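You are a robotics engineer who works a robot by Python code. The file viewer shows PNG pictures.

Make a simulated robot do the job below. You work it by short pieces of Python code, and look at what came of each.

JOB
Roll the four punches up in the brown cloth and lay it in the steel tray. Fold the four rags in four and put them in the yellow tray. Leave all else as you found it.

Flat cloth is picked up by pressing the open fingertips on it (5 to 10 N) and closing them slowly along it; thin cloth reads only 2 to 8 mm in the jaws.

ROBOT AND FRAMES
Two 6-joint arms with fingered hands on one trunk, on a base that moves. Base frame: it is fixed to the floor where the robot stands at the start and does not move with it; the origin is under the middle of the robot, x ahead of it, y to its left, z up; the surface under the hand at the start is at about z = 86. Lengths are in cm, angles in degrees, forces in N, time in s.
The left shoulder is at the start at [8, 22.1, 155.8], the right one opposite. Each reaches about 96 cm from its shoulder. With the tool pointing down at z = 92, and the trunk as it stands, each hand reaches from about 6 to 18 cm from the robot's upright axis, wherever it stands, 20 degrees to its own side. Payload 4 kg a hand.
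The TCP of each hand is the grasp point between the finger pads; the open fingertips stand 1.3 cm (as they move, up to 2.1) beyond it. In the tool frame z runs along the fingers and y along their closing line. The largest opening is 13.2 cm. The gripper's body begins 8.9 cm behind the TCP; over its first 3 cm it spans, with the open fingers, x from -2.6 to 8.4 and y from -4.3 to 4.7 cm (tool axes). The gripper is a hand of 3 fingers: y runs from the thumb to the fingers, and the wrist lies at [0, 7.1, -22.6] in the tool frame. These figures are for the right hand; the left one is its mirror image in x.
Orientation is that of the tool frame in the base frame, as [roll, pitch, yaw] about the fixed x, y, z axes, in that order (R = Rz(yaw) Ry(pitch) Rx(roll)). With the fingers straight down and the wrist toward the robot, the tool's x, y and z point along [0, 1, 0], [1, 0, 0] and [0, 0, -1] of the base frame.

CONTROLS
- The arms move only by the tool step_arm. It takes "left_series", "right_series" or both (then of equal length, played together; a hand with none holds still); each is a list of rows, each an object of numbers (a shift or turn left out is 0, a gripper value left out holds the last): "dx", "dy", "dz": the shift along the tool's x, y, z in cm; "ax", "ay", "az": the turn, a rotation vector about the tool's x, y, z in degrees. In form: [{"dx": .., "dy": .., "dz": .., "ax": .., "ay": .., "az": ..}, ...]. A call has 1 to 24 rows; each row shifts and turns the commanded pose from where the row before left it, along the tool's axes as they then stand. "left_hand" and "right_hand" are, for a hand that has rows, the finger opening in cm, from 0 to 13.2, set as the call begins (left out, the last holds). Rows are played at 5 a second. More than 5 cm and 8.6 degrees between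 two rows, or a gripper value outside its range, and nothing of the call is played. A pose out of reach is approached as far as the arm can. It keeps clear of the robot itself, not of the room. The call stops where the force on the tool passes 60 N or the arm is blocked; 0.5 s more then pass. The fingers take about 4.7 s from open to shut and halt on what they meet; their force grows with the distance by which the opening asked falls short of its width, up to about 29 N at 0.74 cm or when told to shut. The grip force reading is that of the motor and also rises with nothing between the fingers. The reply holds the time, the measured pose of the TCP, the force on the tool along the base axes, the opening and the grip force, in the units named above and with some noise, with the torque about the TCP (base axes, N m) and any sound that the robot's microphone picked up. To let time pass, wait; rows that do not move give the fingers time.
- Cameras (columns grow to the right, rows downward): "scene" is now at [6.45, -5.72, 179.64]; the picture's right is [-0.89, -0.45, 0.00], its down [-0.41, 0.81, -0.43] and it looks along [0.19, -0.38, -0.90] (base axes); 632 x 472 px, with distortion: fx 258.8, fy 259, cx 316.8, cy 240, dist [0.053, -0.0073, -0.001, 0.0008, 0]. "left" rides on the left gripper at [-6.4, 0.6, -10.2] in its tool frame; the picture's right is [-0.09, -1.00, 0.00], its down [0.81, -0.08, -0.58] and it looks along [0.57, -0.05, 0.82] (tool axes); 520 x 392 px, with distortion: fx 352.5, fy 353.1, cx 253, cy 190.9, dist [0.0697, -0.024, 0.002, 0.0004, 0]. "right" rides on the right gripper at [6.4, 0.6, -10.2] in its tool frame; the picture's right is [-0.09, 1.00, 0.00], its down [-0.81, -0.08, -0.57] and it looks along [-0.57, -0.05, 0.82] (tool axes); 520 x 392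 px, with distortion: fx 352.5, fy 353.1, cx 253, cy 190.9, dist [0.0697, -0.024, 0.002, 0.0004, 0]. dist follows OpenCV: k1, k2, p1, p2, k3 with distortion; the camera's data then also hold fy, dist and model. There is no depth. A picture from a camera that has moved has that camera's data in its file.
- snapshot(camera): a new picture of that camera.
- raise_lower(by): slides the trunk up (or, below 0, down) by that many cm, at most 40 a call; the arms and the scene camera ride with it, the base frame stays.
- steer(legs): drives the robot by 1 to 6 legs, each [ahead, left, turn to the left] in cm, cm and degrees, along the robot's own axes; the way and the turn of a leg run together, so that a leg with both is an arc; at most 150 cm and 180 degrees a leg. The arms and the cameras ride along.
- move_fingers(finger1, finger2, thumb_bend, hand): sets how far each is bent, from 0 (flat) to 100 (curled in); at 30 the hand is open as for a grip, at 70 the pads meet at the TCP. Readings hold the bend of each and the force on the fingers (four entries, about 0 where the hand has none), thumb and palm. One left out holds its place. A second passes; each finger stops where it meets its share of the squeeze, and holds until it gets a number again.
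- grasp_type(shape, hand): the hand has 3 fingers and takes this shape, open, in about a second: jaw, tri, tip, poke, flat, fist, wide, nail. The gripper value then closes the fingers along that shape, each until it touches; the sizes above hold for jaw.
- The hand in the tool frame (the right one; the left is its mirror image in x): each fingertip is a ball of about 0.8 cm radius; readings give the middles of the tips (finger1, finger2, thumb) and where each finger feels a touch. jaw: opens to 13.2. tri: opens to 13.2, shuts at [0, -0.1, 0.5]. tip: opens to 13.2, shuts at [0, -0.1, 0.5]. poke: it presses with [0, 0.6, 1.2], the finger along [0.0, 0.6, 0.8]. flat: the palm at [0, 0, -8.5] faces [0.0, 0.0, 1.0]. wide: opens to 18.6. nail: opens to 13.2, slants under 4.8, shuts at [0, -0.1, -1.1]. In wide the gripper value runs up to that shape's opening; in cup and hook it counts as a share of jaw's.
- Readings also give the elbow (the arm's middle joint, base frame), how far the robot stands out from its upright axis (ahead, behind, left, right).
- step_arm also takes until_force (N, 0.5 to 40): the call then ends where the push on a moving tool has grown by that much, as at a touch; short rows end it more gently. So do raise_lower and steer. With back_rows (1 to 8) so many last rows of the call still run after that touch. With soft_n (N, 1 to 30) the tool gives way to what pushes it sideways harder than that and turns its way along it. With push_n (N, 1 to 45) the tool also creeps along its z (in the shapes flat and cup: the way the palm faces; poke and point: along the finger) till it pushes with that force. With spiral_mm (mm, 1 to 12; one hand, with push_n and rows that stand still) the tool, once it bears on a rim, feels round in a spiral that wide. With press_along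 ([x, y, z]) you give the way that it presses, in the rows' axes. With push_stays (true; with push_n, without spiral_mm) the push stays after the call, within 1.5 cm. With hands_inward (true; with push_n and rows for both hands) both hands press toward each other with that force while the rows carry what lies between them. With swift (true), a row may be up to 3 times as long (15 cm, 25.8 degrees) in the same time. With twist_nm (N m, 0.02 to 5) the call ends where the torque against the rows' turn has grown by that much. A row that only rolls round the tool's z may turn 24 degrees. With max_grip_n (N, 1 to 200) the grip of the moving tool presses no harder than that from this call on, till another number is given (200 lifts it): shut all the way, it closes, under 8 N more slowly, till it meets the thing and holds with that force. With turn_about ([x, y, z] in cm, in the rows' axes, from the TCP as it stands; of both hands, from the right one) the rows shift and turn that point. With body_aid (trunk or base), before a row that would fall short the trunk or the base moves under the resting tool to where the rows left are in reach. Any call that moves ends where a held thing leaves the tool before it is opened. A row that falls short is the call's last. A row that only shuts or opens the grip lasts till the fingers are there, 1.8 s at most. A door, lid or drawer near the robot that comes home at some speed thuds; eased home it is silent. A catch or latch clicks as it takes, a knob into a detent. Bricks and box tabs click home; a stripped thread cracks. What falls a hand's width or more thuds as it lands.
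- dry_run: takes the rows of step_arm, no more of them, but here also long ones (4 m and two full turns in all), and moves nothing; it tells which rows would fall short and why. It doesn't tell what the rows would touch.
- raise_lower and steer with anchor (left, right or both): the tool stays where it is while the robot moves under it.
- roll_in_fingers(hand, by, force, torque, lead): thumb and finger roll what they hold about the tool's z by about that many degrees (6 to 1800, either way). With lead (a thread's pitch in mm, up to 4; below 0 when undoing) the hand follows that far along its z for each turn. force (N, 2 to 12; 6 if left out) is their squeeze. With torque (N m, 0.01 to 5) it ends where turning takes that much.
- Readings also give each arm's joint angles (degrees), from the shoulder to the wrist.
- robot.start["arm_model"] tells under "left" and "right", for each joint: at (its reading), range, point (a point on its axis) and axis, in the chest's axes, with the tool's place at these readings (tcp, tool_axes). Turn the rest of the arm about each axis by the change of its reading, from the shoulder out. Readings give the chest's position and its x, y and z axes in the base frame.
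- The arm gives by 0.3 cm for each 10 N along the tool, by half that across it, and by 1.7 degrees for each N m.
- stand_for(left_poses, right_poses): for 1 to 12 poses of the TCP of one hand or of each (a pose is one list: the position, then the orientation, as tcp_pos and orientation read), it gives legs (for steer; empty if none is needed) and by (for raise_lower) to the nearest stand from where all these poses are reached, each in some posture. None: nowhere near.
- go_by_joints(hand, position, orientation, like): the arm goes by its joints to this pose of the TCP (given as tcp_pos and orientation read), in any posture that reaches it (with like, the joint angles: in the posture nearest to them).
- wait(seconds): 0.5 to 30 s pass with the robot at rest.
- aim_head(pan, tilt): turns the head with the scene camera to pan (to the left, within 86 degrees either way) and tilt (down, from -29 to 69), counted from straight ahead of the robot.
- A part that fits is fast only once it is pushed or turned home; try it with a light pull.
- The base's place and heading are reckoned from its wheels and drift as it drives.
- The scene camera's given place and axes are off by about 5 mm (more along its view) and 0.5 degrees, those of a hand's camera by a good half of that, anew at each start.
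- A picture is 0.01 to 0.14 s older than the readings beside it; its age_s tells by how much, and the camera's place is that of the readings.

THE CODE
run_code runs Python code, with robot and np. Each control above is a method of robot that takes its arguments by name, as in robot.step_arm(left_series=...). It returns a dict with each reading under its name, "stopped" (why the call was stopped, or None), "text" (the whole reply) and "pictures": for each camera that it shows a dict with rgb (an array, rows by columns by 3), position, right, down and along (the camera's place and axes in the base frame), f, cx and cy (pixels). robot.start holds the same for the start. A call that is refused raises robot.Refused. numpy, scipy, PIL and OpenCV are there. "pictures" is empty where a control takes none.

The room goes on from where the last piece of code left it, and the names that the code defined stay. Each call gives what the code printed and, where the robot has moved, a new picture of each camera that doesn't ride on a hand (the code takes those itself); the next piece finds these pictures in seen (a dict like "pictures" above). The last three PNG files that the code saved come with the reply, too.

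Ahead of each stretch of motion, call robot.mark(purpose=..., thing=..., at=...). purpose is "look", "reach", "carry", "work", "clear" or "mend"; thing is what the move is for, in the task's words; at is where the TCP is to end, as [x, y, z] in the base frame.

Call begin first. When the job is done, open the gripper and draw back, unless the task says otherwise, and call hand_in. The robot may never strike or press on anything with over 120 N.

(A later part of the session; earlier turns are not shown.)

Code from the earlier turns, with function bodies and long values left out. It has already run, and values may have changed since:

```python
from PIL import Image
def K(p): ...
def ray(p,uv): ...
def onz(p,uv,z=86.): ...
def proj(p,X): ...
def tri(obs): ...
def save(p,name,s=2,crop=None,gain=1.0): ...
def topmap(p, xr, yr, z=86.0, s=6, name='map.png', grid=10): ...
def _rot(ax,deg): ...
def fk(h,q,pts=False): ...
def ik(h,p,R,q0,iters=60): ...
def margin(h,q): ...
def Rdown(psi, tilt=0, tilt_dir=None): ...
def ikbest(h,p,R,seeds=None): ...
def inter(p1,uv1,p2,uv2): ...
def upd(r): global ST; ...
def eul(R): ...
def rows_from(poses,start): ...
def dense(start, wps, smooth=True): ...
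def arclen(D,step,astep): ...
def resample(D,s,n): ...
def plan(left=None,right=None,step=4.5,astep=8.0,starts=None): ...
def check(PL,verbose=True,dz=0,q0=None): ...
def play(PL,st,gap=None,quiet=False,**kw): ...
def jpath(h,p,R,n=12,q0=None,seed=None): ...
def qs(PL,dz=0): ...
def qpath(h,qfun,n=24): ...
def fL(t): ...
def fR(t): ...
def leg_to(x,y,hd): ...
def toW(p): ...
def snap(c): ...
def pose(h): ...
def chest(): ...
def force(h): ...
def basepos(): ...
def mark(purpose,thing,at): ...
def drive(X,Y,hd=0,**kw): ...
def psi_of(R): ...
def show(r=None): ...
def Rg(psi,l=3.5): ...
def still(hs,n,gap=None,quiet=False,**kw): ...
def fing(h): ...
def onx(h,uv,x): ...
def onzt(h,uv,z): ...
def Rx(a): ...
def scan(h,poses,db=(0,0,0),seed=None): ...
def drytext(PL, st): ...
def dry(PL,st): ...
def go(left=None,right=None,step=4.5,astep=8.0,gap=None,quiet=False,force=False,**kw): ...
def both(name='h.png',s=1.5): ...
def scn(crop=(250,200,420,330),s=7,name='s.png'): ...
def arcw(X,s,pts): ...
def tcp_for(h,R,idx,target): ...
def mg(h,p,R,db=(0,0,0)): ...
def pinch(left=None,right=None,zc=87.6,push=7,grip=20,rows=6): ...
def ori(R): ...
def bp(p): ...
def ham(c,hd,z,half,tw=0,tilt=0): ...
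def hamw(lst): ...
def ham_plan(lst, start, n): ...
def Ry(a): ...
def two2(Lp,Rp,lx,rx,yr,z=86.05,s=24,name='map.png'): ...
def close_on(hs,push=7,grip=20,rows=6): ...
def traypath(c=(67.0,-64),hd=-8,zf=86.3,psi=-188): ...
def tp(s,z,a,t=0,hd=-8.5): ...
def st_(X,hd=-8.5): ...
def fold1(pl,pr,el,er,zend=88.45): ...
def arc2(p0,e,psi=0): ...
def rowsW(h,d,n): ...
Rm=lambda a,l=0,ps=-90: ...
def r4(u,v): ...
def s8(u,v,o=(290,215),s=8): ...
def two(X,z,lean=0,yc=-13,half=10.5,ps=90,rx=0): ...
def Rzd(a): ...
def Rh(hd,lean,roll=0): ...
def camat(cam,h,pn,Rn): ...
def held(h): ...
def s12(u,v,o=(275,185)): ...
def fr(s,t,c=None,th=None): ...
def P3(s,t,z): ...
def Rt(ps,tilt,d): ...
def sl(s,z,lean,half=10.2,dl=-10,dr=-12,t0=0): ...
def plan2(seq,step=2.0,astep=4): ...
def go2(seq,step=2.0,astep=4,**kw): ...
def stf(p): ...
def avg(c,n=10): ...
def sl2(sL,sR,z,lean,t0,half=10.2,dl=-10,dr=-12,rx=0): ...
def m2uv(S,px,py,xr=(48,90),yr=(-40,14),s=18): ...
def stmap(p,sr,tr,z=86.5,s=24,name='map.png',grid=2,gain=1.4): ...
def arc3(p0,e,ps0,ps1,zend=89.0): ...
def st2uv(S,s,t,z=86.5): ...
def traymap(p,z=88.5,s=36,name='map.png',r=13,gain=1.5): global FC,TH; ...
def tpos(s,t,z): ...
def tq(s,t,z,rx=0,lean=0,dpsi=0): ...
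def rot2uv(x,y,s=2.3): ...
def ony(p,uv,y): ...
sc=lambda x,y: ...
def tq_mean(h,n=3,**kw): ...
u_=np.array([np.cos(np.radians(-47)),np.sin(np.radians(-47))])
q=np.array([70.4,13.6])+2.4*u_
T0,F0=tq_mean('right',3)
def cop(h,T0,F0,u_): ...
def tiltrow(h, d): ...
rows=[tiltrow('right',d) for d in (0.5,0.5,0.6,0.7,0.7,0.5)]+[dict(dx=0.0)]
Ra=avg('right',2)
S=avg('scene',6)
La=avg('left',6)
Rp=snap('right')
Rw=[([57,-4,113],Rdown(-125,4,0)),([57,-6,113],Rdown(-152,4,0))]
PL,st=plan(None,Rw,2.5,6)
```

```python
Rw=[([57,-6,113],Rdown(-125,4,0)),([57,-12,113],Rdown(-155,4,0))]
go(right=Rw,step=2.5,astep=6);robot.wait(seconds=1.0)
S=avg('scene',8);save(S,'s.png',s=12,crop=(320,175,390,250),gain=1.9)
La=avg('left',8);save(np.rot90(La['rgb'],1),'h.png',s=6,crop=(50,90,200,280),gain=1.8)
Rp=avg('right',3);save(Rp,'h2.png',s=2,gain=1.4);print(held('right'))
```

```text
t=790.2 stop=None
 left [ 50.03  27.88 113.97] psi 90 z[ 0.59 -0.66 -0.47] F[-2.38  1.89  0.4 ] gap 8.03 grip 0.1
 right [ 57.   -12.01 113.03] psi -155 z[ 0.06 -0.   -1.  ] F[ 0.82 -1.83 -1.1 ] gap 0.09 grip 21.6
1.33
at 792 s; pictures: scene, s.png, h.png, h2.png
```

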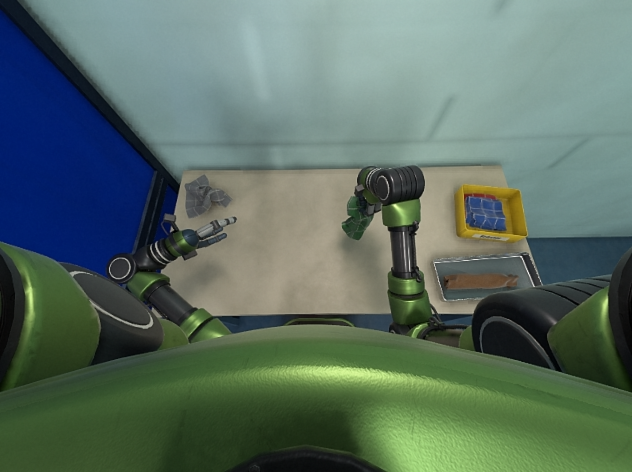

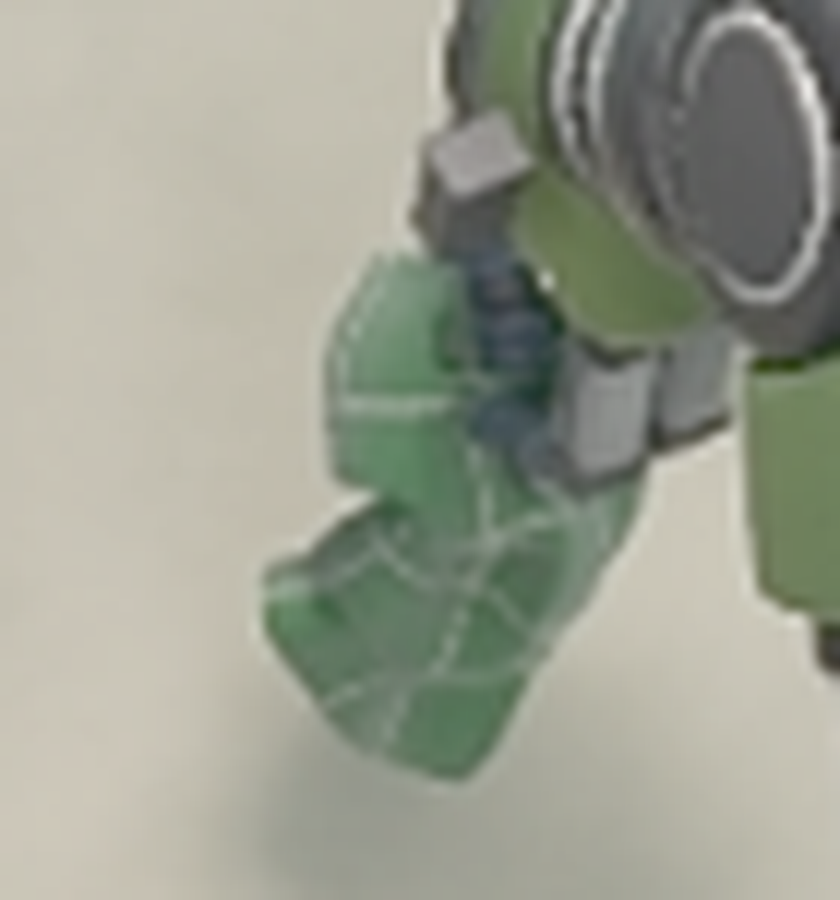

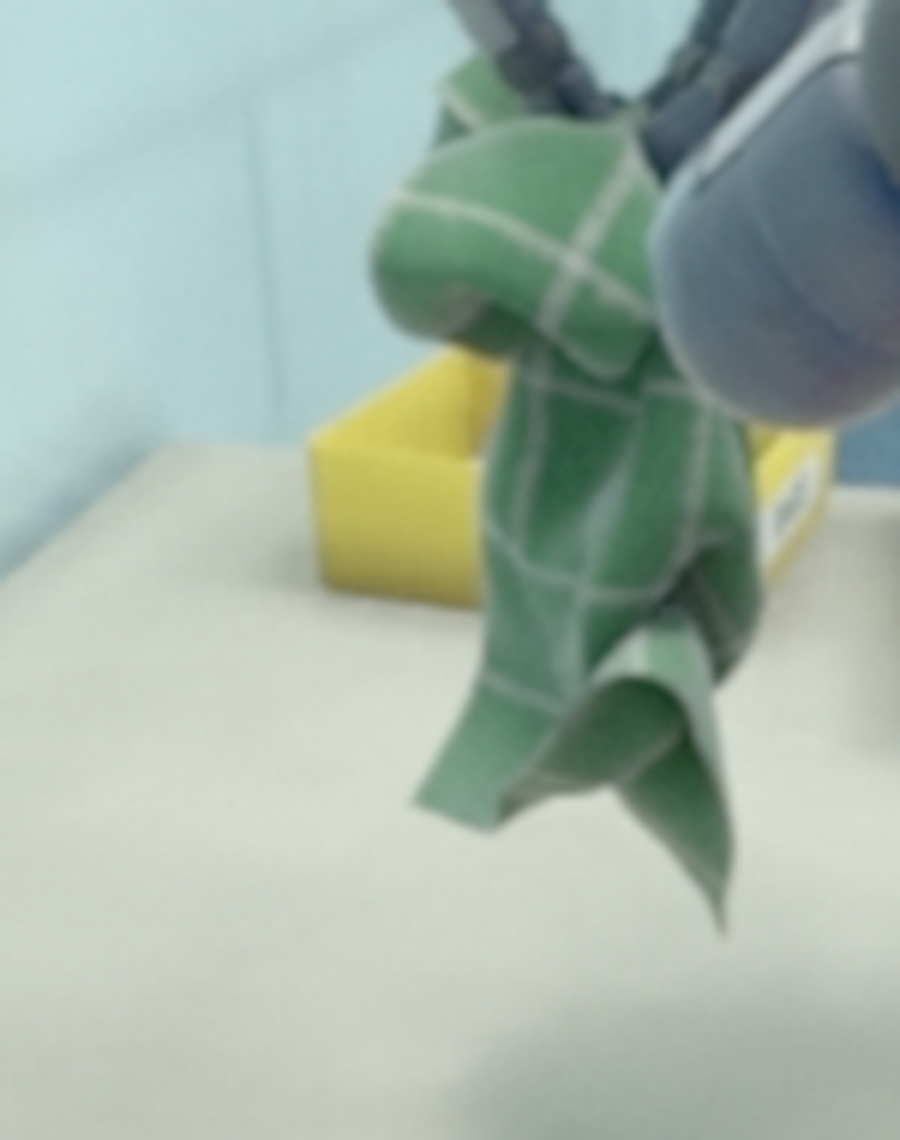

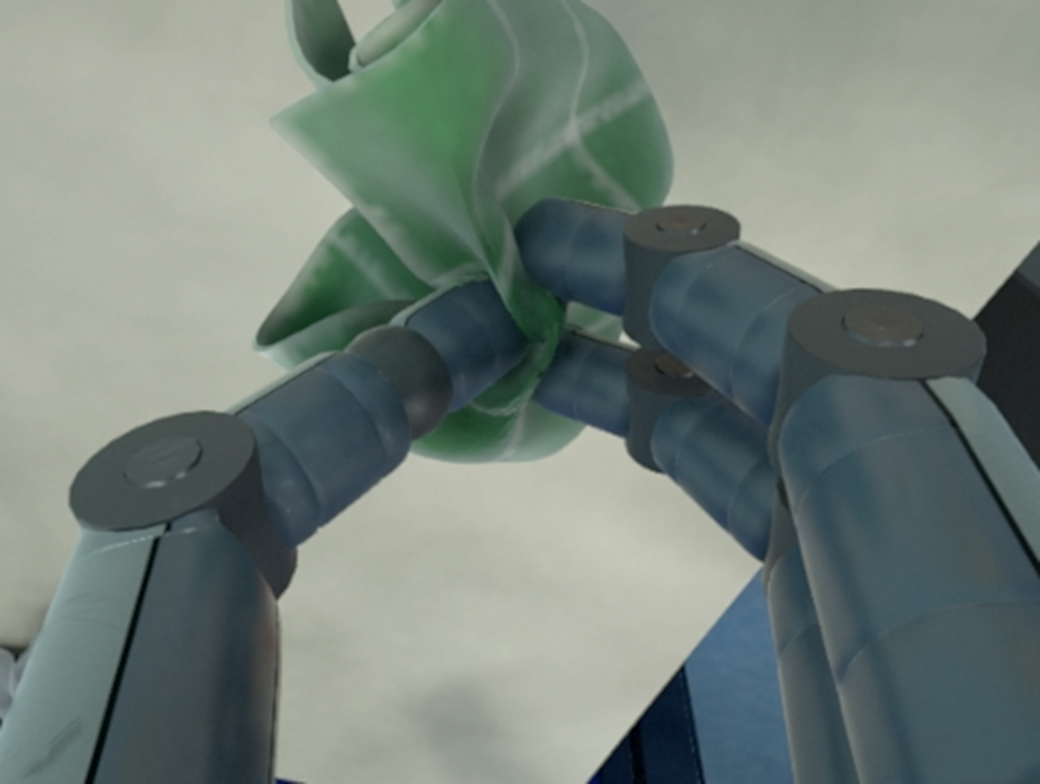

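```python
Rw=[([57,-3,110],Rdown(-115,4,0)),([57,-1,104.8],Rdown(-92,3,0)),([57,-5,103.3],Rdown(-90,2,0)),([57,-10,101.5],Rdown(-90,1,0)),([57,-16,97.5],Rdown(-90)),([57,-21,92.5],Rdown(-90))]
PL,st=plan(None,Rw,1.8,6);print(drytext(PL,st));check(PL)
mark('work','green rag: straighten the strip',Rw[-1][0])
go(right=Rw,step=1.8,astep=7)
S=avg('scene',8);topmap(S,(42,72),(-28,10),s=28,name='map.png',grid=5)
La=avg('left',6);save(np.rot90(La['rgb'],1),'h.png',s=6,crop=(50,120,200,290),gain=1.7)
Rp=avg('right',3);save(Rp,'h2.png',s=2,gain=1.4);print(held('right'))
```

```text
every row is in reach
right rows 24 min margin 10 err 0.00 maxjump 6 end q [ 11.   3.   0.  87.  39. -97.  81.]
t=796.8 stop=None
 left [ 50.02  27.85 113.98] psi 90 z[ 0.59 -0.66 -0.47] F[-2.18  1.44  0.9 ] gap 8.03 grip 0.1
 right [ 57.06 -20.93  92.38] psi -90 z[ 0. -0. -1.] F[ 0.37 -0.78 -0.7 ] gap 0.06 grip 21.6
1.19
at 797 s; pictures: scene, map.png, h.png, h2.png
```

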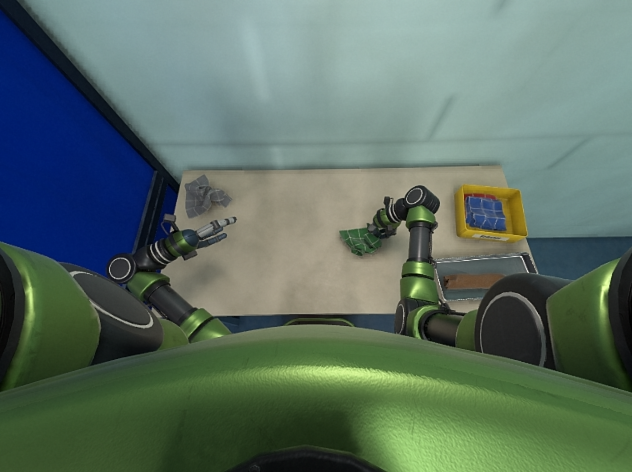

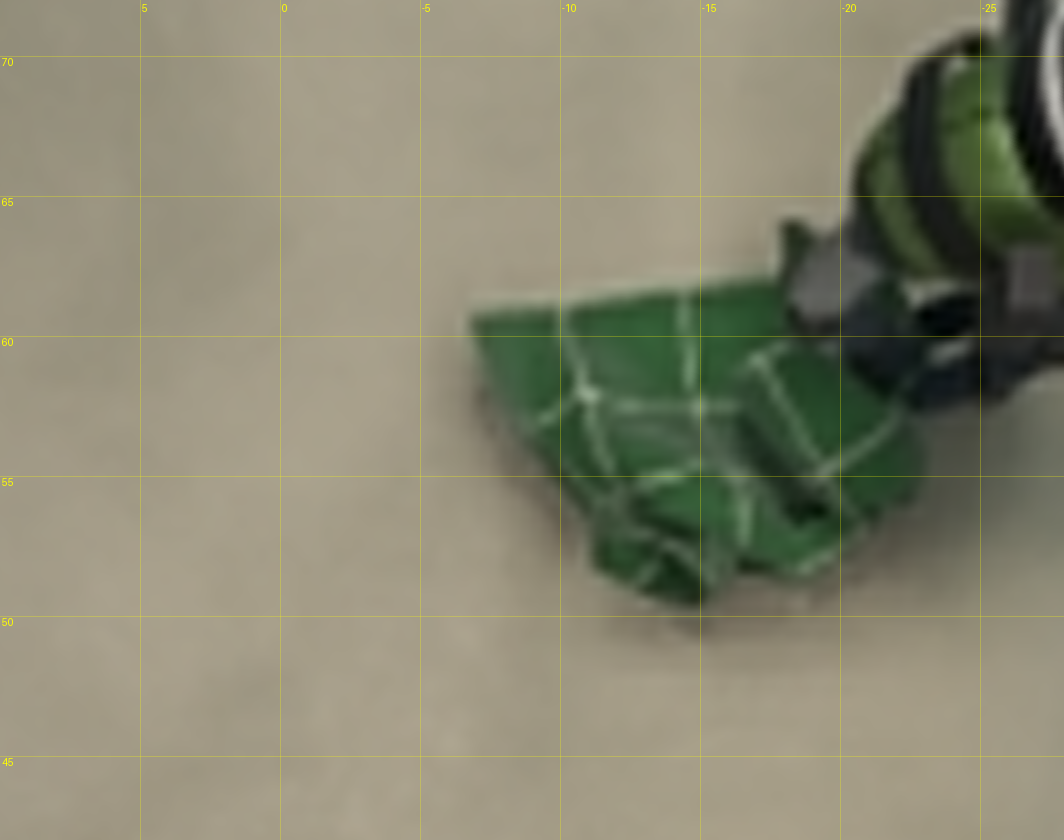

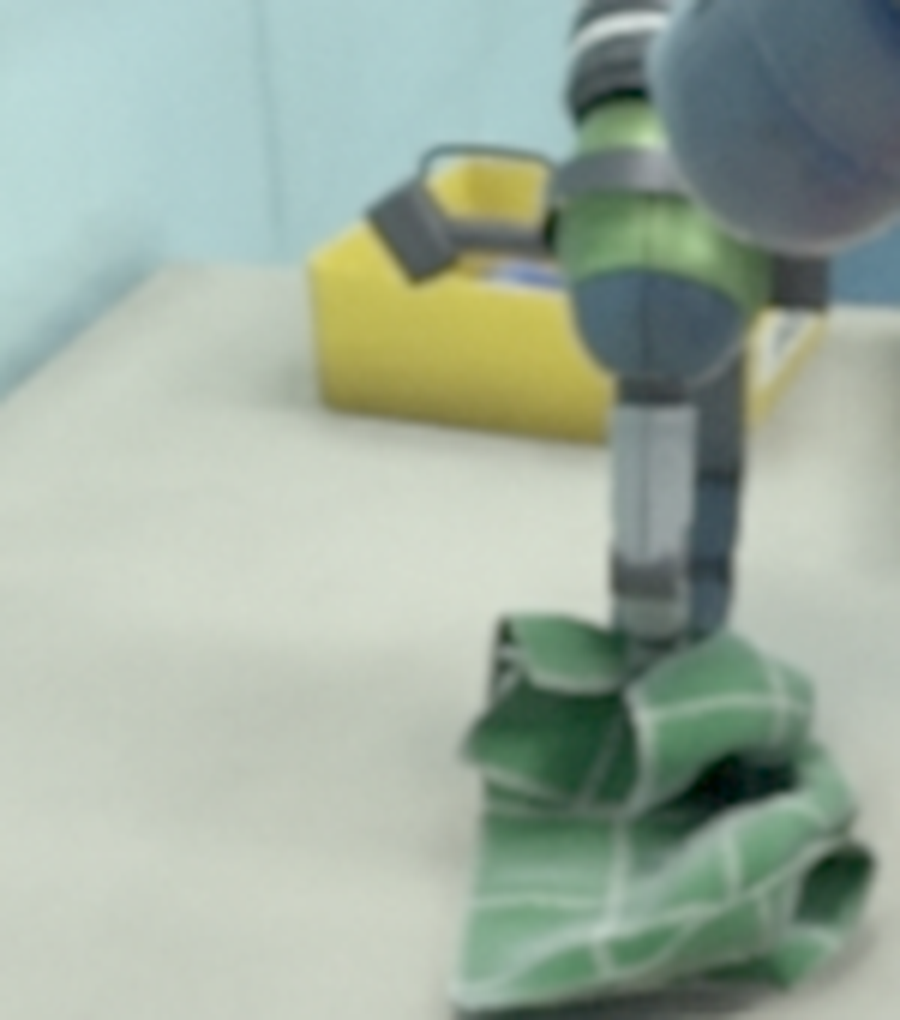

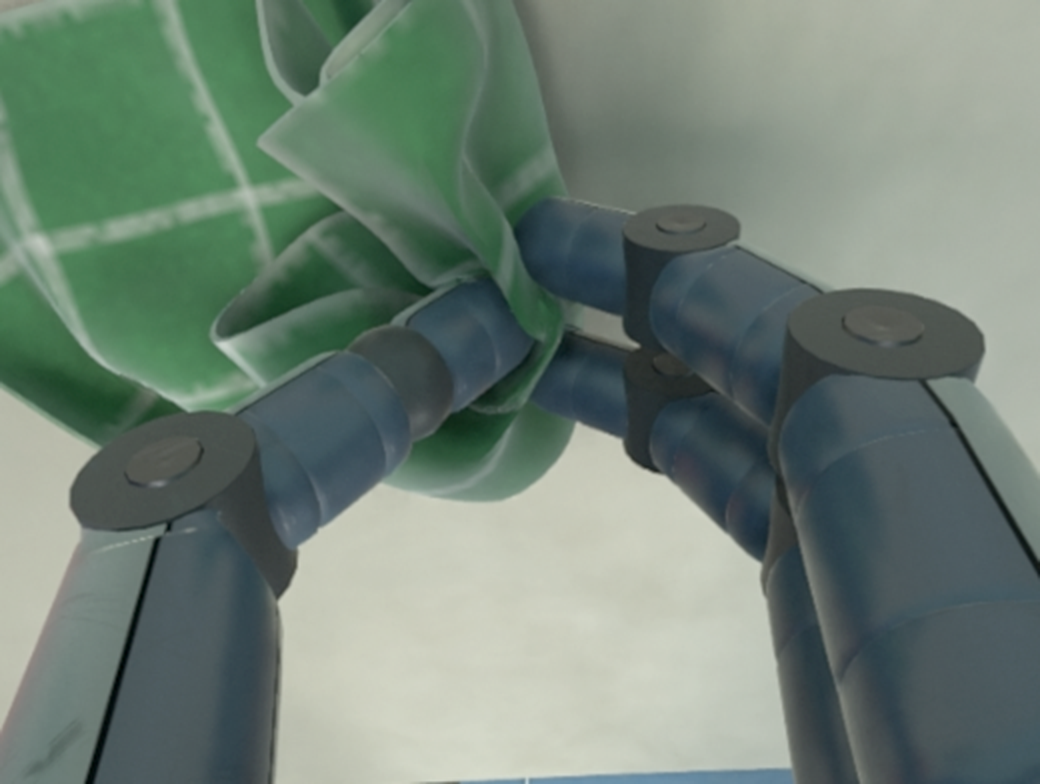

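```python
show()
S=avg('scene',10); La=avg('left',6); Ra=avg('right',6)
topmap(S,(35,90),(-40,60),s=12,name='map.png',grid=5)
Image.fromarray(np.rot90(La['rgb'],1)).resize((int(392*2.3),int(520*2.3)),Image.LANCZOS).save('l.png')
save(Ra,'r.png',s=2)
```

```text
t=796.8 stop=None
 left [ 50.02  27.85 113.98] psi 90 z[ 0.59 -0.66 -0.47] F[-2.18  1.44  0.9 ] gap 8.03 grip 0.1
 right [ 57.06 -20.93  92.38] psi -90 z[ 0. -0. -1.] F[ 0.37 -0.78 -0.7 ] gap 0.06 grip 21.6
at 797 s; pictures: map.png, l.png, r.png
```

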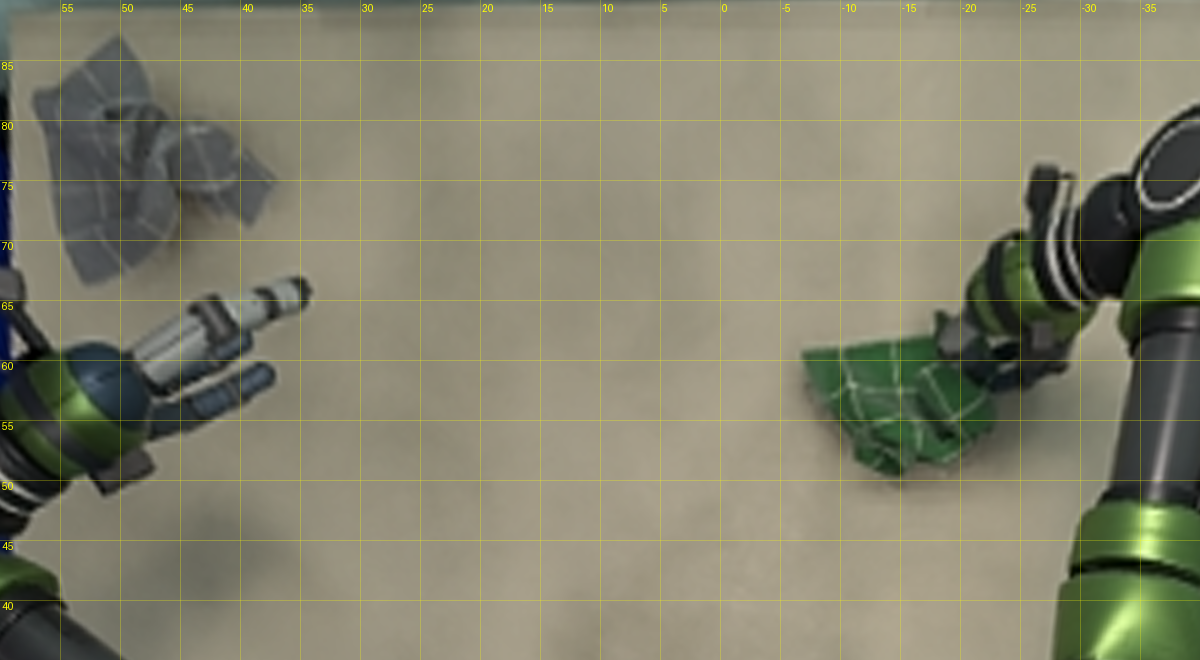

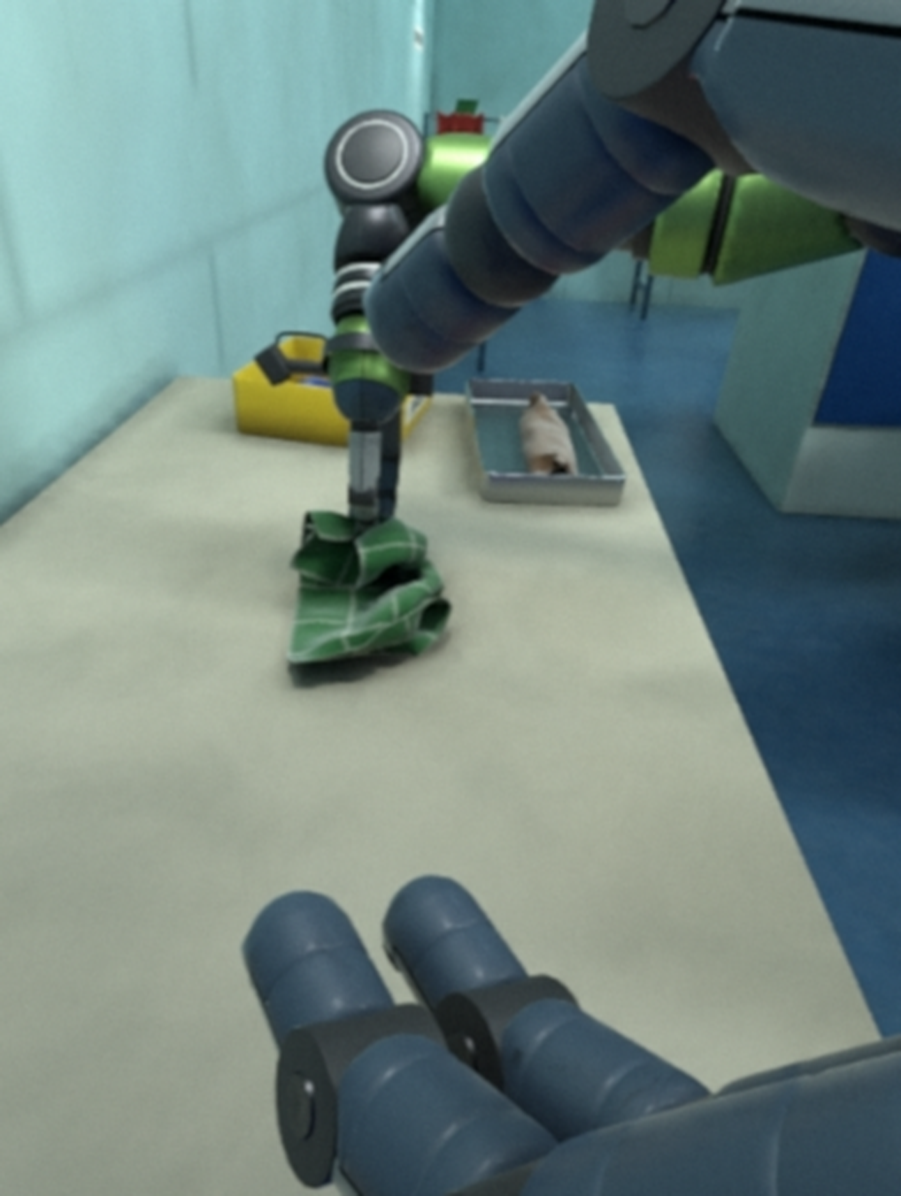

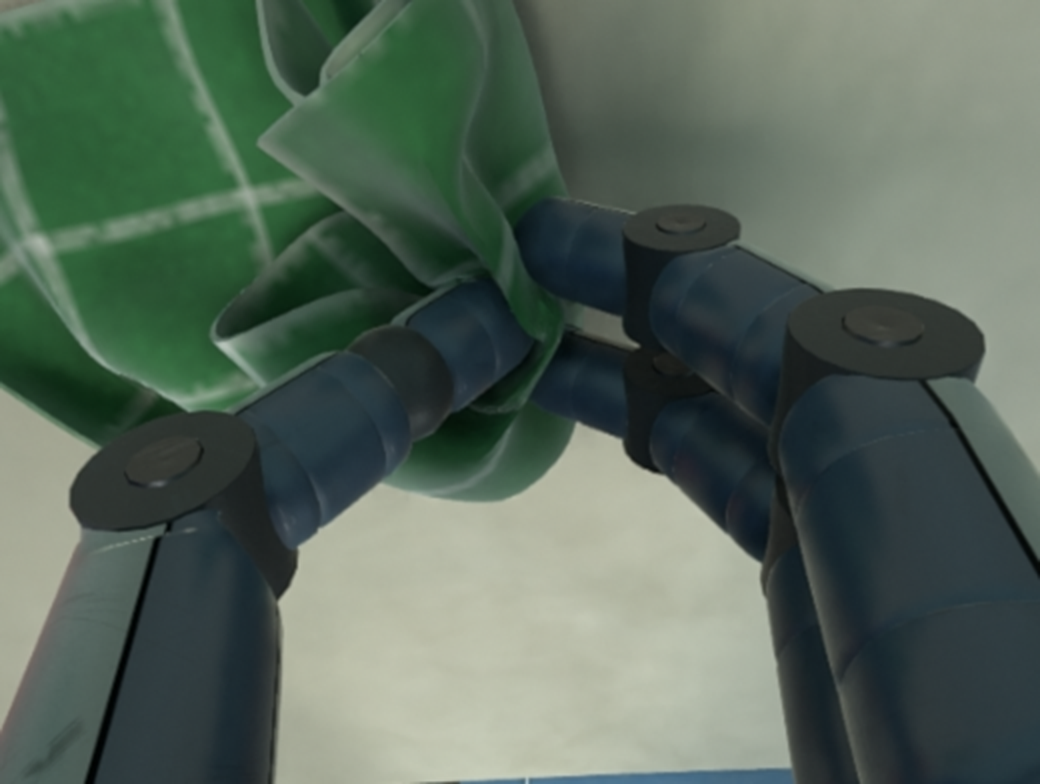

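```python
uvS=proj(S,[[60.7,-6.8,86]])[0];print(uvS)
save(S,'s.png',s=10,crop=(int(uvS[0])-25,int(uvS[1])-40,int(uvS[0])+75,int(uvS[1])+40),gain=1.3)
uvL=rot2uv(289,662)
print(tri([(S,uvS),(La,uvL)]))
print(onz(La,rot2uv(293,680),86))
im=Image.fromarray(np.rot90(La['rgb'],1)).crop((110,205,215,310)).resize((1050,1050),Image.LANCZOS);im.save('l.png')
```

```text
[338.76 230.52]
(array([60.07, -6.66, 87.5 ]), [0.03775225349561572, 0.03775225349561397])
[59.89 -6.66 86.  ]
at 797 s; pictures: s.png, l.png
```

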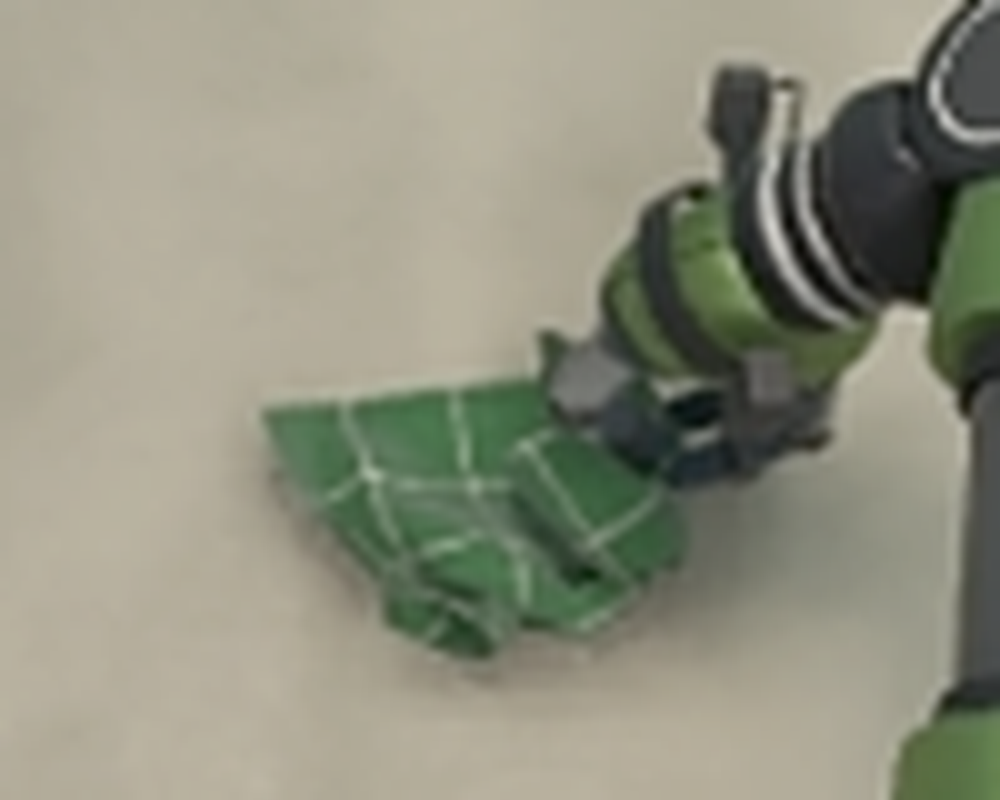

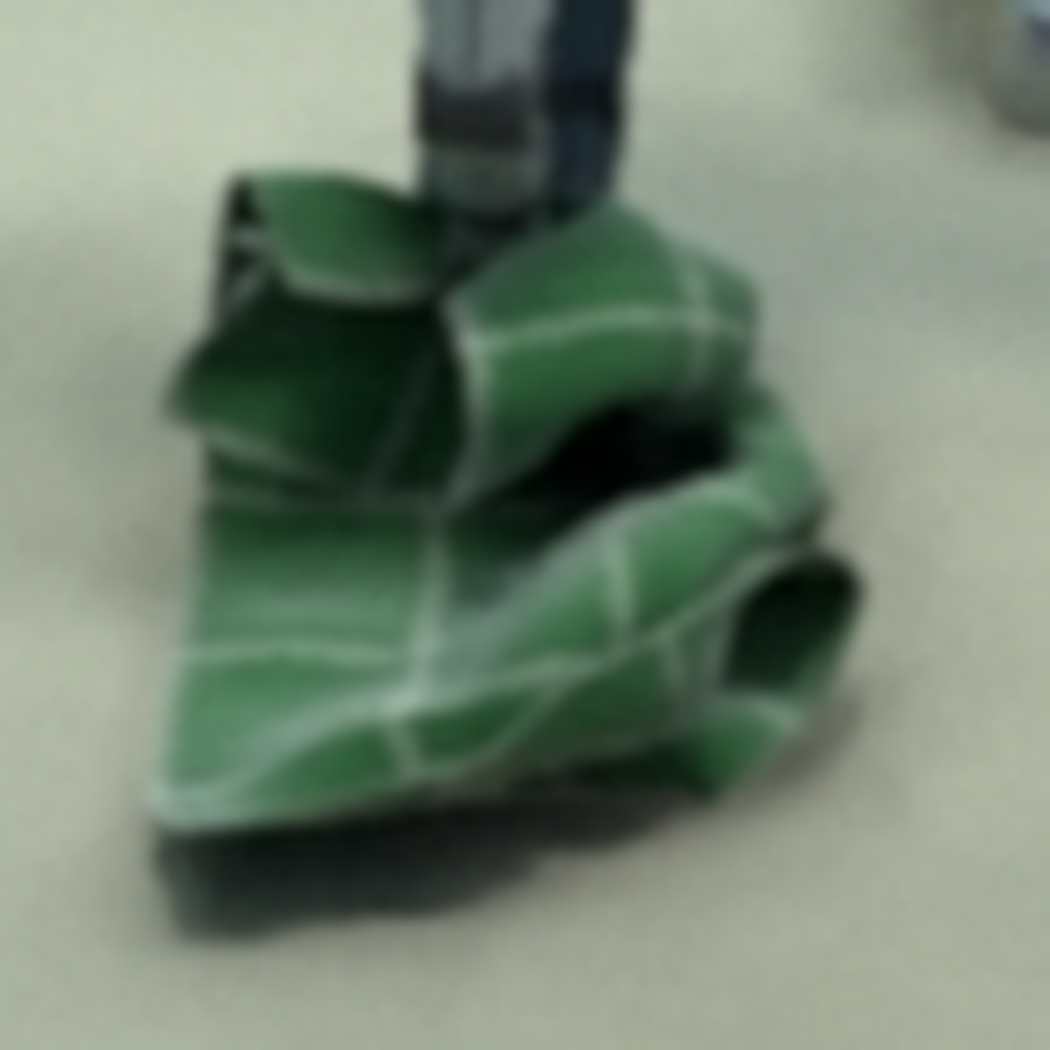

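```python
mark('clear','green rag',[55,-36,106])
go(right=[([57.06,-21.3,92.6],Rdown(-90))],step=0.15,gap={'right':3.5},quiet=True)
mark('reach','green rag corner',[58.5,-8.8,94])
go(left=[([55,8,107],Rx(-22)@Ry(12)@Rdown(90)),([58.3,-6.5,98],Rdown(90)),([58.5,-8.6,94],Rdown(90))],
   right=[([57,-23,98],Rdown(-90)),([56,-31,104],Rdown(-90,5,0)),([55,-37,106],Rdown(-90,8,0))],gap={'left':2.4,'right':2.4},step=3.5,astep=7)
La=avg('left',5);S=avg('scene',6);Ra=avg('right',4)
save(La,'l.png',s=2,gain=1.15)
topmap(La,(48,68),(-22,2),z=86.5,s=40,name='m2.png',grid=2)
topmap(S,(40,75),(-35,10),s=20,name='map.png',grid=5)
```

```text
right hand would fall short: row 9, 10, 11, 12, 13 (row 9: joint 5 at its end (1 is at the shoulder); short by 1.8 cm and 1.0 degrees; no clear posture reaches the last pose from here; it does with the base -10.0 cm ahead and 0.0 to the left; it does with the tool turned by [-13.0, -7.0, 0.0] degrees about the base axes; with body_aid the robot looks for a place from which the rows are in reach)
left rows 13 min margin 7 err 0.00 maxjump 9 end q [-32.  16.   0.  73.  36. -69. 115.]
right rows 13 min margin 0 err 5.26 maxjump 3 end q [  35.    7.    0.  104.   44. -115.   73.]
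Traceback (most recent call last):
  File "code276", line 4, in <module>
    go(left=[([55,8,107],Rx(-22)@Ry(12)@Rdown(90)),([58.3,-6.5,98],Rdown(90)),([58.5,-8.6,94],Rdown(90))],
    ~~^^^^^^^^^^^^^^^^^^^^^^^^^^^^^^^^^^^^^^^^^^^^^^^^^^^^^^^^^^^^^^^^^^^^^^^^^^^^^^^^^^^^^^^^^^^^^^^^^^^^
  File "code42", line 13, in go
    print(t);check(PL);raise RuntimeError('path not reachable')
                       ^^^^^^^^^^^^^^^^^^^^^^^^^^^^^^^^^^^^^^^^
RuntimeError: path not reachable
at 798 s; pictures: scene
```

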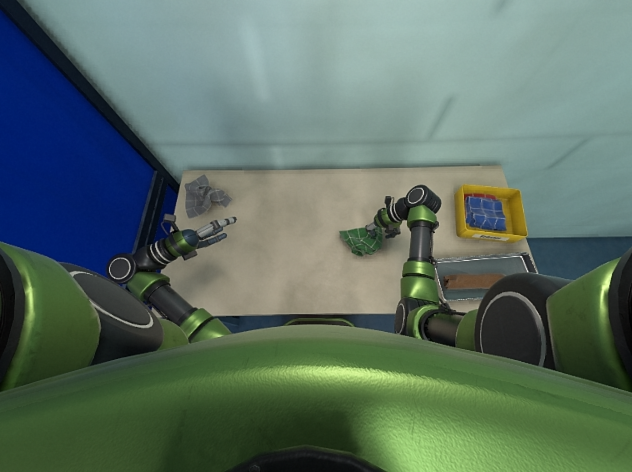

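```python
show();fing('right')
go(left=[([55,8,107],Rx(-22)@Ry(12)@Rdown(90)),([58.3,-6.5,98],Rdown(90)),([58.5,-8.6,94],Rdown(90))],
   right=[([57,-23,98],Rdown(-90,3,0)),([57,-31,102],Rdown(-90,14,10)),([57,-35,103],Rdown(-90,20,20))],gap={'left':2.4,'right':3.5},step=3.5,astep=7)
La=avg('left',5);S=avg('scene',6);Ra=avg('right',4)
save(La,'l.png',s=2,gain=1.15)
topmap(La,(48,68),(-22,2),z=86.5,s=40,name='m2.png',grid=2)
topmap(S,(40,75),(-35,10),s=20,name='map.png',grid=5)
```

```text
t=798.3 stop=None
 left [ 50.04  27.85 113.97] psi 90 z[ 0.59 -0.66 -0.47] F[-2.27  1.26  0.8 ] gap 8.03 grip 0.0
 right [ 57.12 -21.22  92.56] psi -90 z[ 0. -0. -1.] F[ 0.35 -1.22 -0.4 ] gap 3.60 grip 0.0
right forces [0.0, 0.0, 0.1, 0.0, 0.0, 0.0] tips [[1.15, 2.6, 0.48], [-1.19, 2.51, 0.58], [-0.08, -2.7, 0.4]] bend [59.0, 59.0, 59.0] touch [None, None, [-0.07, -1.04, 1.55]]
t=802.3 stop=None
 left [58.56 -8.57 94.04] psi 90 z[ 0. -0. -1.] F[ 1.11 -1.3  -1.8 ] gap 2.44 grip 0.0
 right [ 57.03 -35.09 102.93] psi -89 z[ 0.32  0.12 -0.94] F[ 0.4  -1.14 -1.7 ] gap 3.54 grip 0.1
at 802 s; pictures: scene, l.png, m2.png, map.png
```

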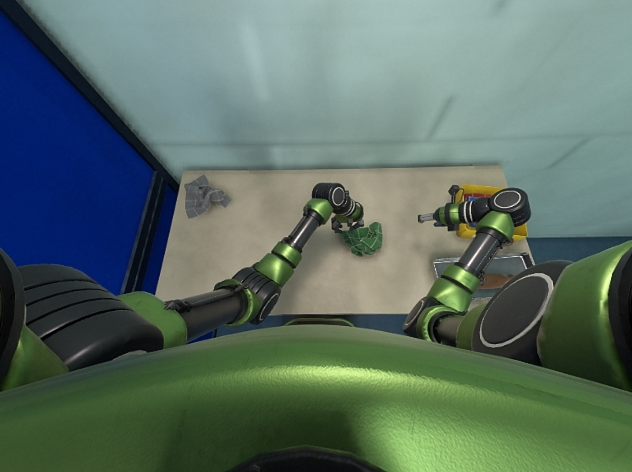

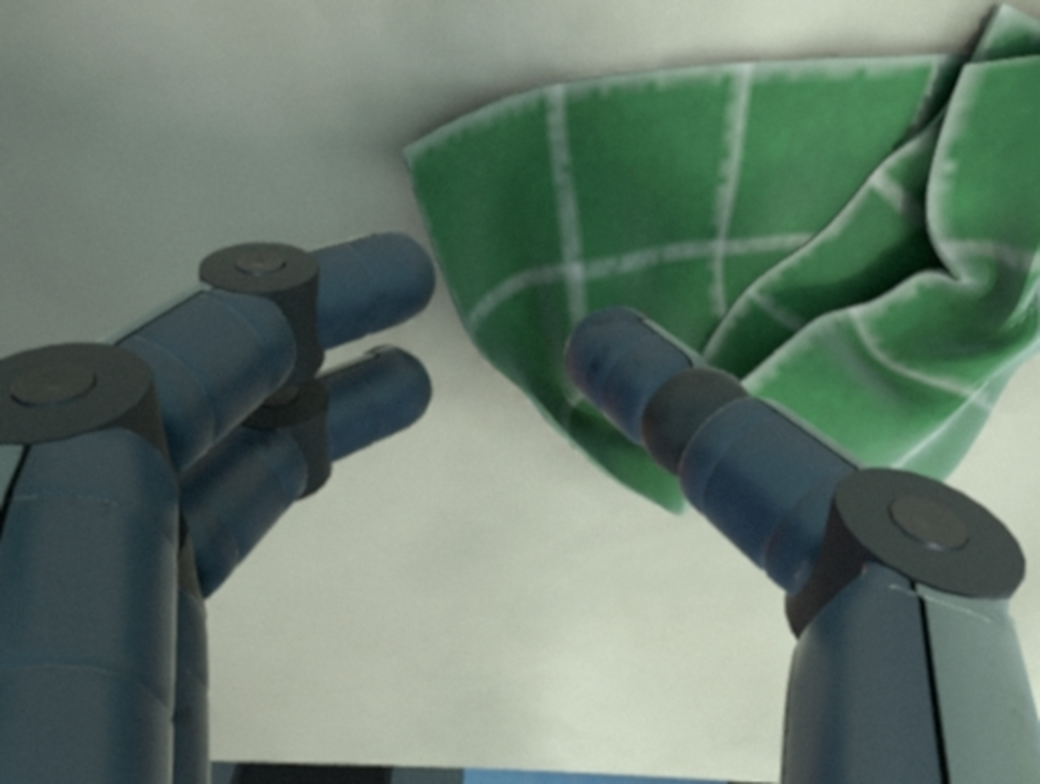

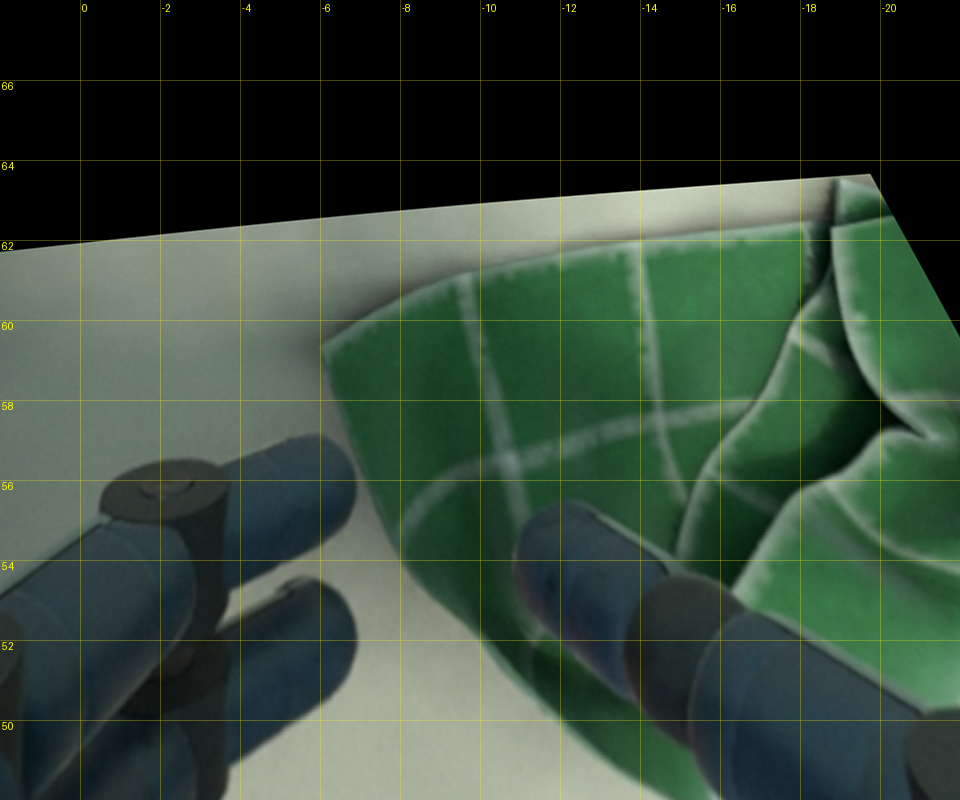

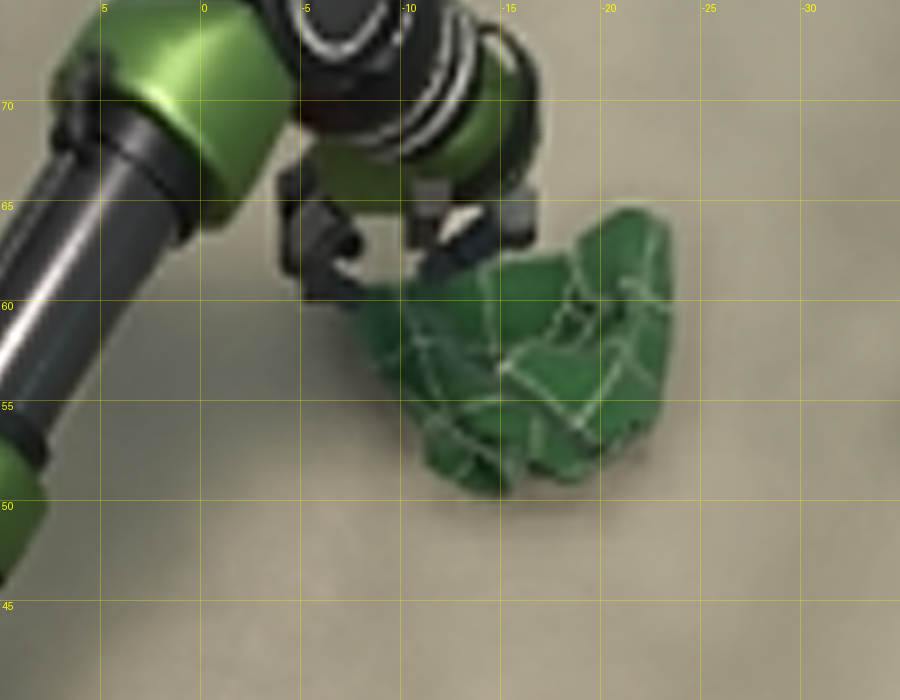

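```python
mark('reach','green rag corner',[59.35,-9.85,87.6])
pinch(left=([59.35,-9.85],Rdown(108)))
print(held('left'))
mark('work','green rag',[60,-8,94])
go(left=[([59.4,-9.6,90],Rdown(108)),([59.6,-8.5,94],Rdown(104))],step=1.5)
print(held('left'));fing('left')
La=avg('left',3);save(La,'l.png',s=2,gain=1.15)
```

```text
pressed {'left': (array([59.42, -9.9 , 87.48]), array([-1.51,  0.38,  6.5 ]))}
t=811.0 stop=None
 left [59.5  -9.97 87.43] psi 108 z[ 0. -0. -1.] F[-0.09 -0.98  5.6 ] gap 0.06 grip 20.5
 right [ 57.02 -35.09 102.94] psi -89 z[ 0.32  0.12 -0.94] F[ 0.32 -0.86 -1.1 ] gap 3.54 grip 0.0
1.26
t=812.6 stop=None
 left [59.39 -8.42 93.68] psi 104 z[ 0.  0. -1.] F[-0.69 -0.42 -0.5 ] gap 0.00 grip 20.2
 right [ 57.02 -35.08 102.94] psi -89 z[ 0.32  0.12 -0.94] F[ 0.54 -1.1  -1.4 ] gap 3.54 grip 0.0
1.27
left forces [0.0, 0.0, 0.1, 0.0, 0.0, 0.0] tips [[-1.17, 0.3, 0.4], [1.2, 0.36, 0.4], [0.02, -0.94, 0.3]] bend [72.0, 72.0, 68.0] touch [None, [0.99, 0.12, 1.17], None]
at 813 s; pictures: scene, l.png
```

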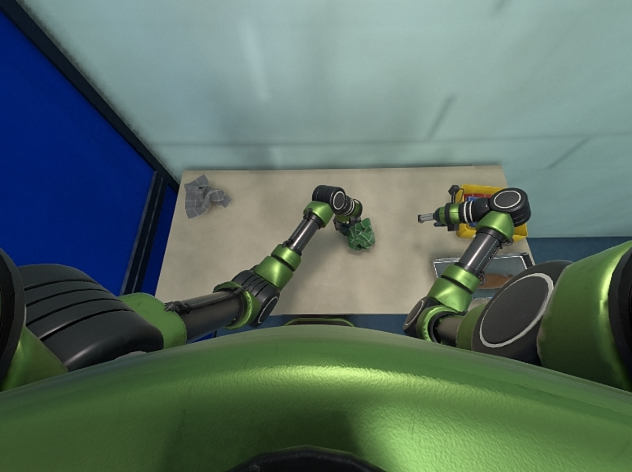

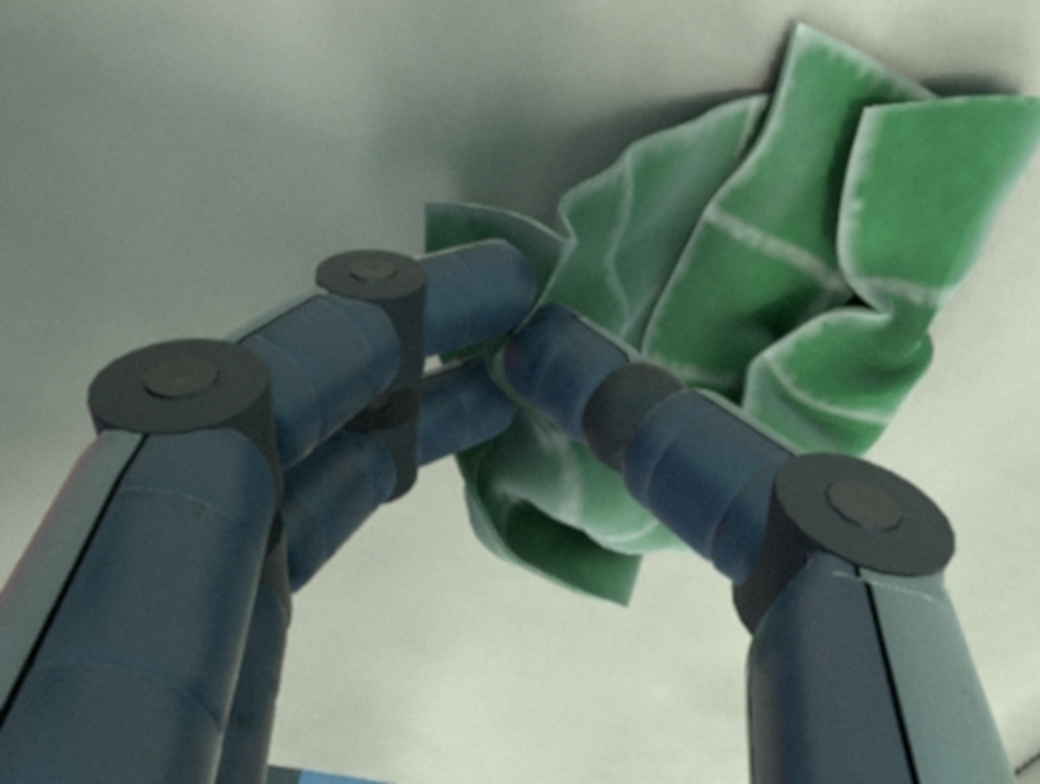

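```python
mark('work','green rag',[61,-5,120])
go(left=[([60,-8,102],Rdown(100,6,0)),([61,-6,112],Rdown(95,18,0)),([61.5,-5,121],Rdown(92,28,0))],step=2.5,astep=5)
print(held('left'))
La=avg('left',4);S=avg('scene',6);Ra=avg('right',4)
save(np.hstack([La['rgb'],Ra['rgb']]),'h.png',s=1.5,gain=1.15)
uvS=proj(S,[[61,-5,105]])[0]
save(S,'s.png',s=8,crop=(int(uvS[0])-55,int(uvS[1])-55,int(uvS[0])+55,int(uvS[1])+55),gain=1.3)
```

```text
t=816.7 stop=None
 left [ 61.56  -4.97 120.99] psi 92 z[ 0.46  0.   -0.89] F[-2.11  1.97 -0.2 ] gap 0.00 grip 19.9
 right [ 57.04 -35.09 102.91] psi -89 z[ 0.32  0.12 -0.94] F[ 0.45 -1.05 -1.3 ] gap 3.54 grip 0.1
1.27
at 817 s; pictures: scene, h.png, s.png
```

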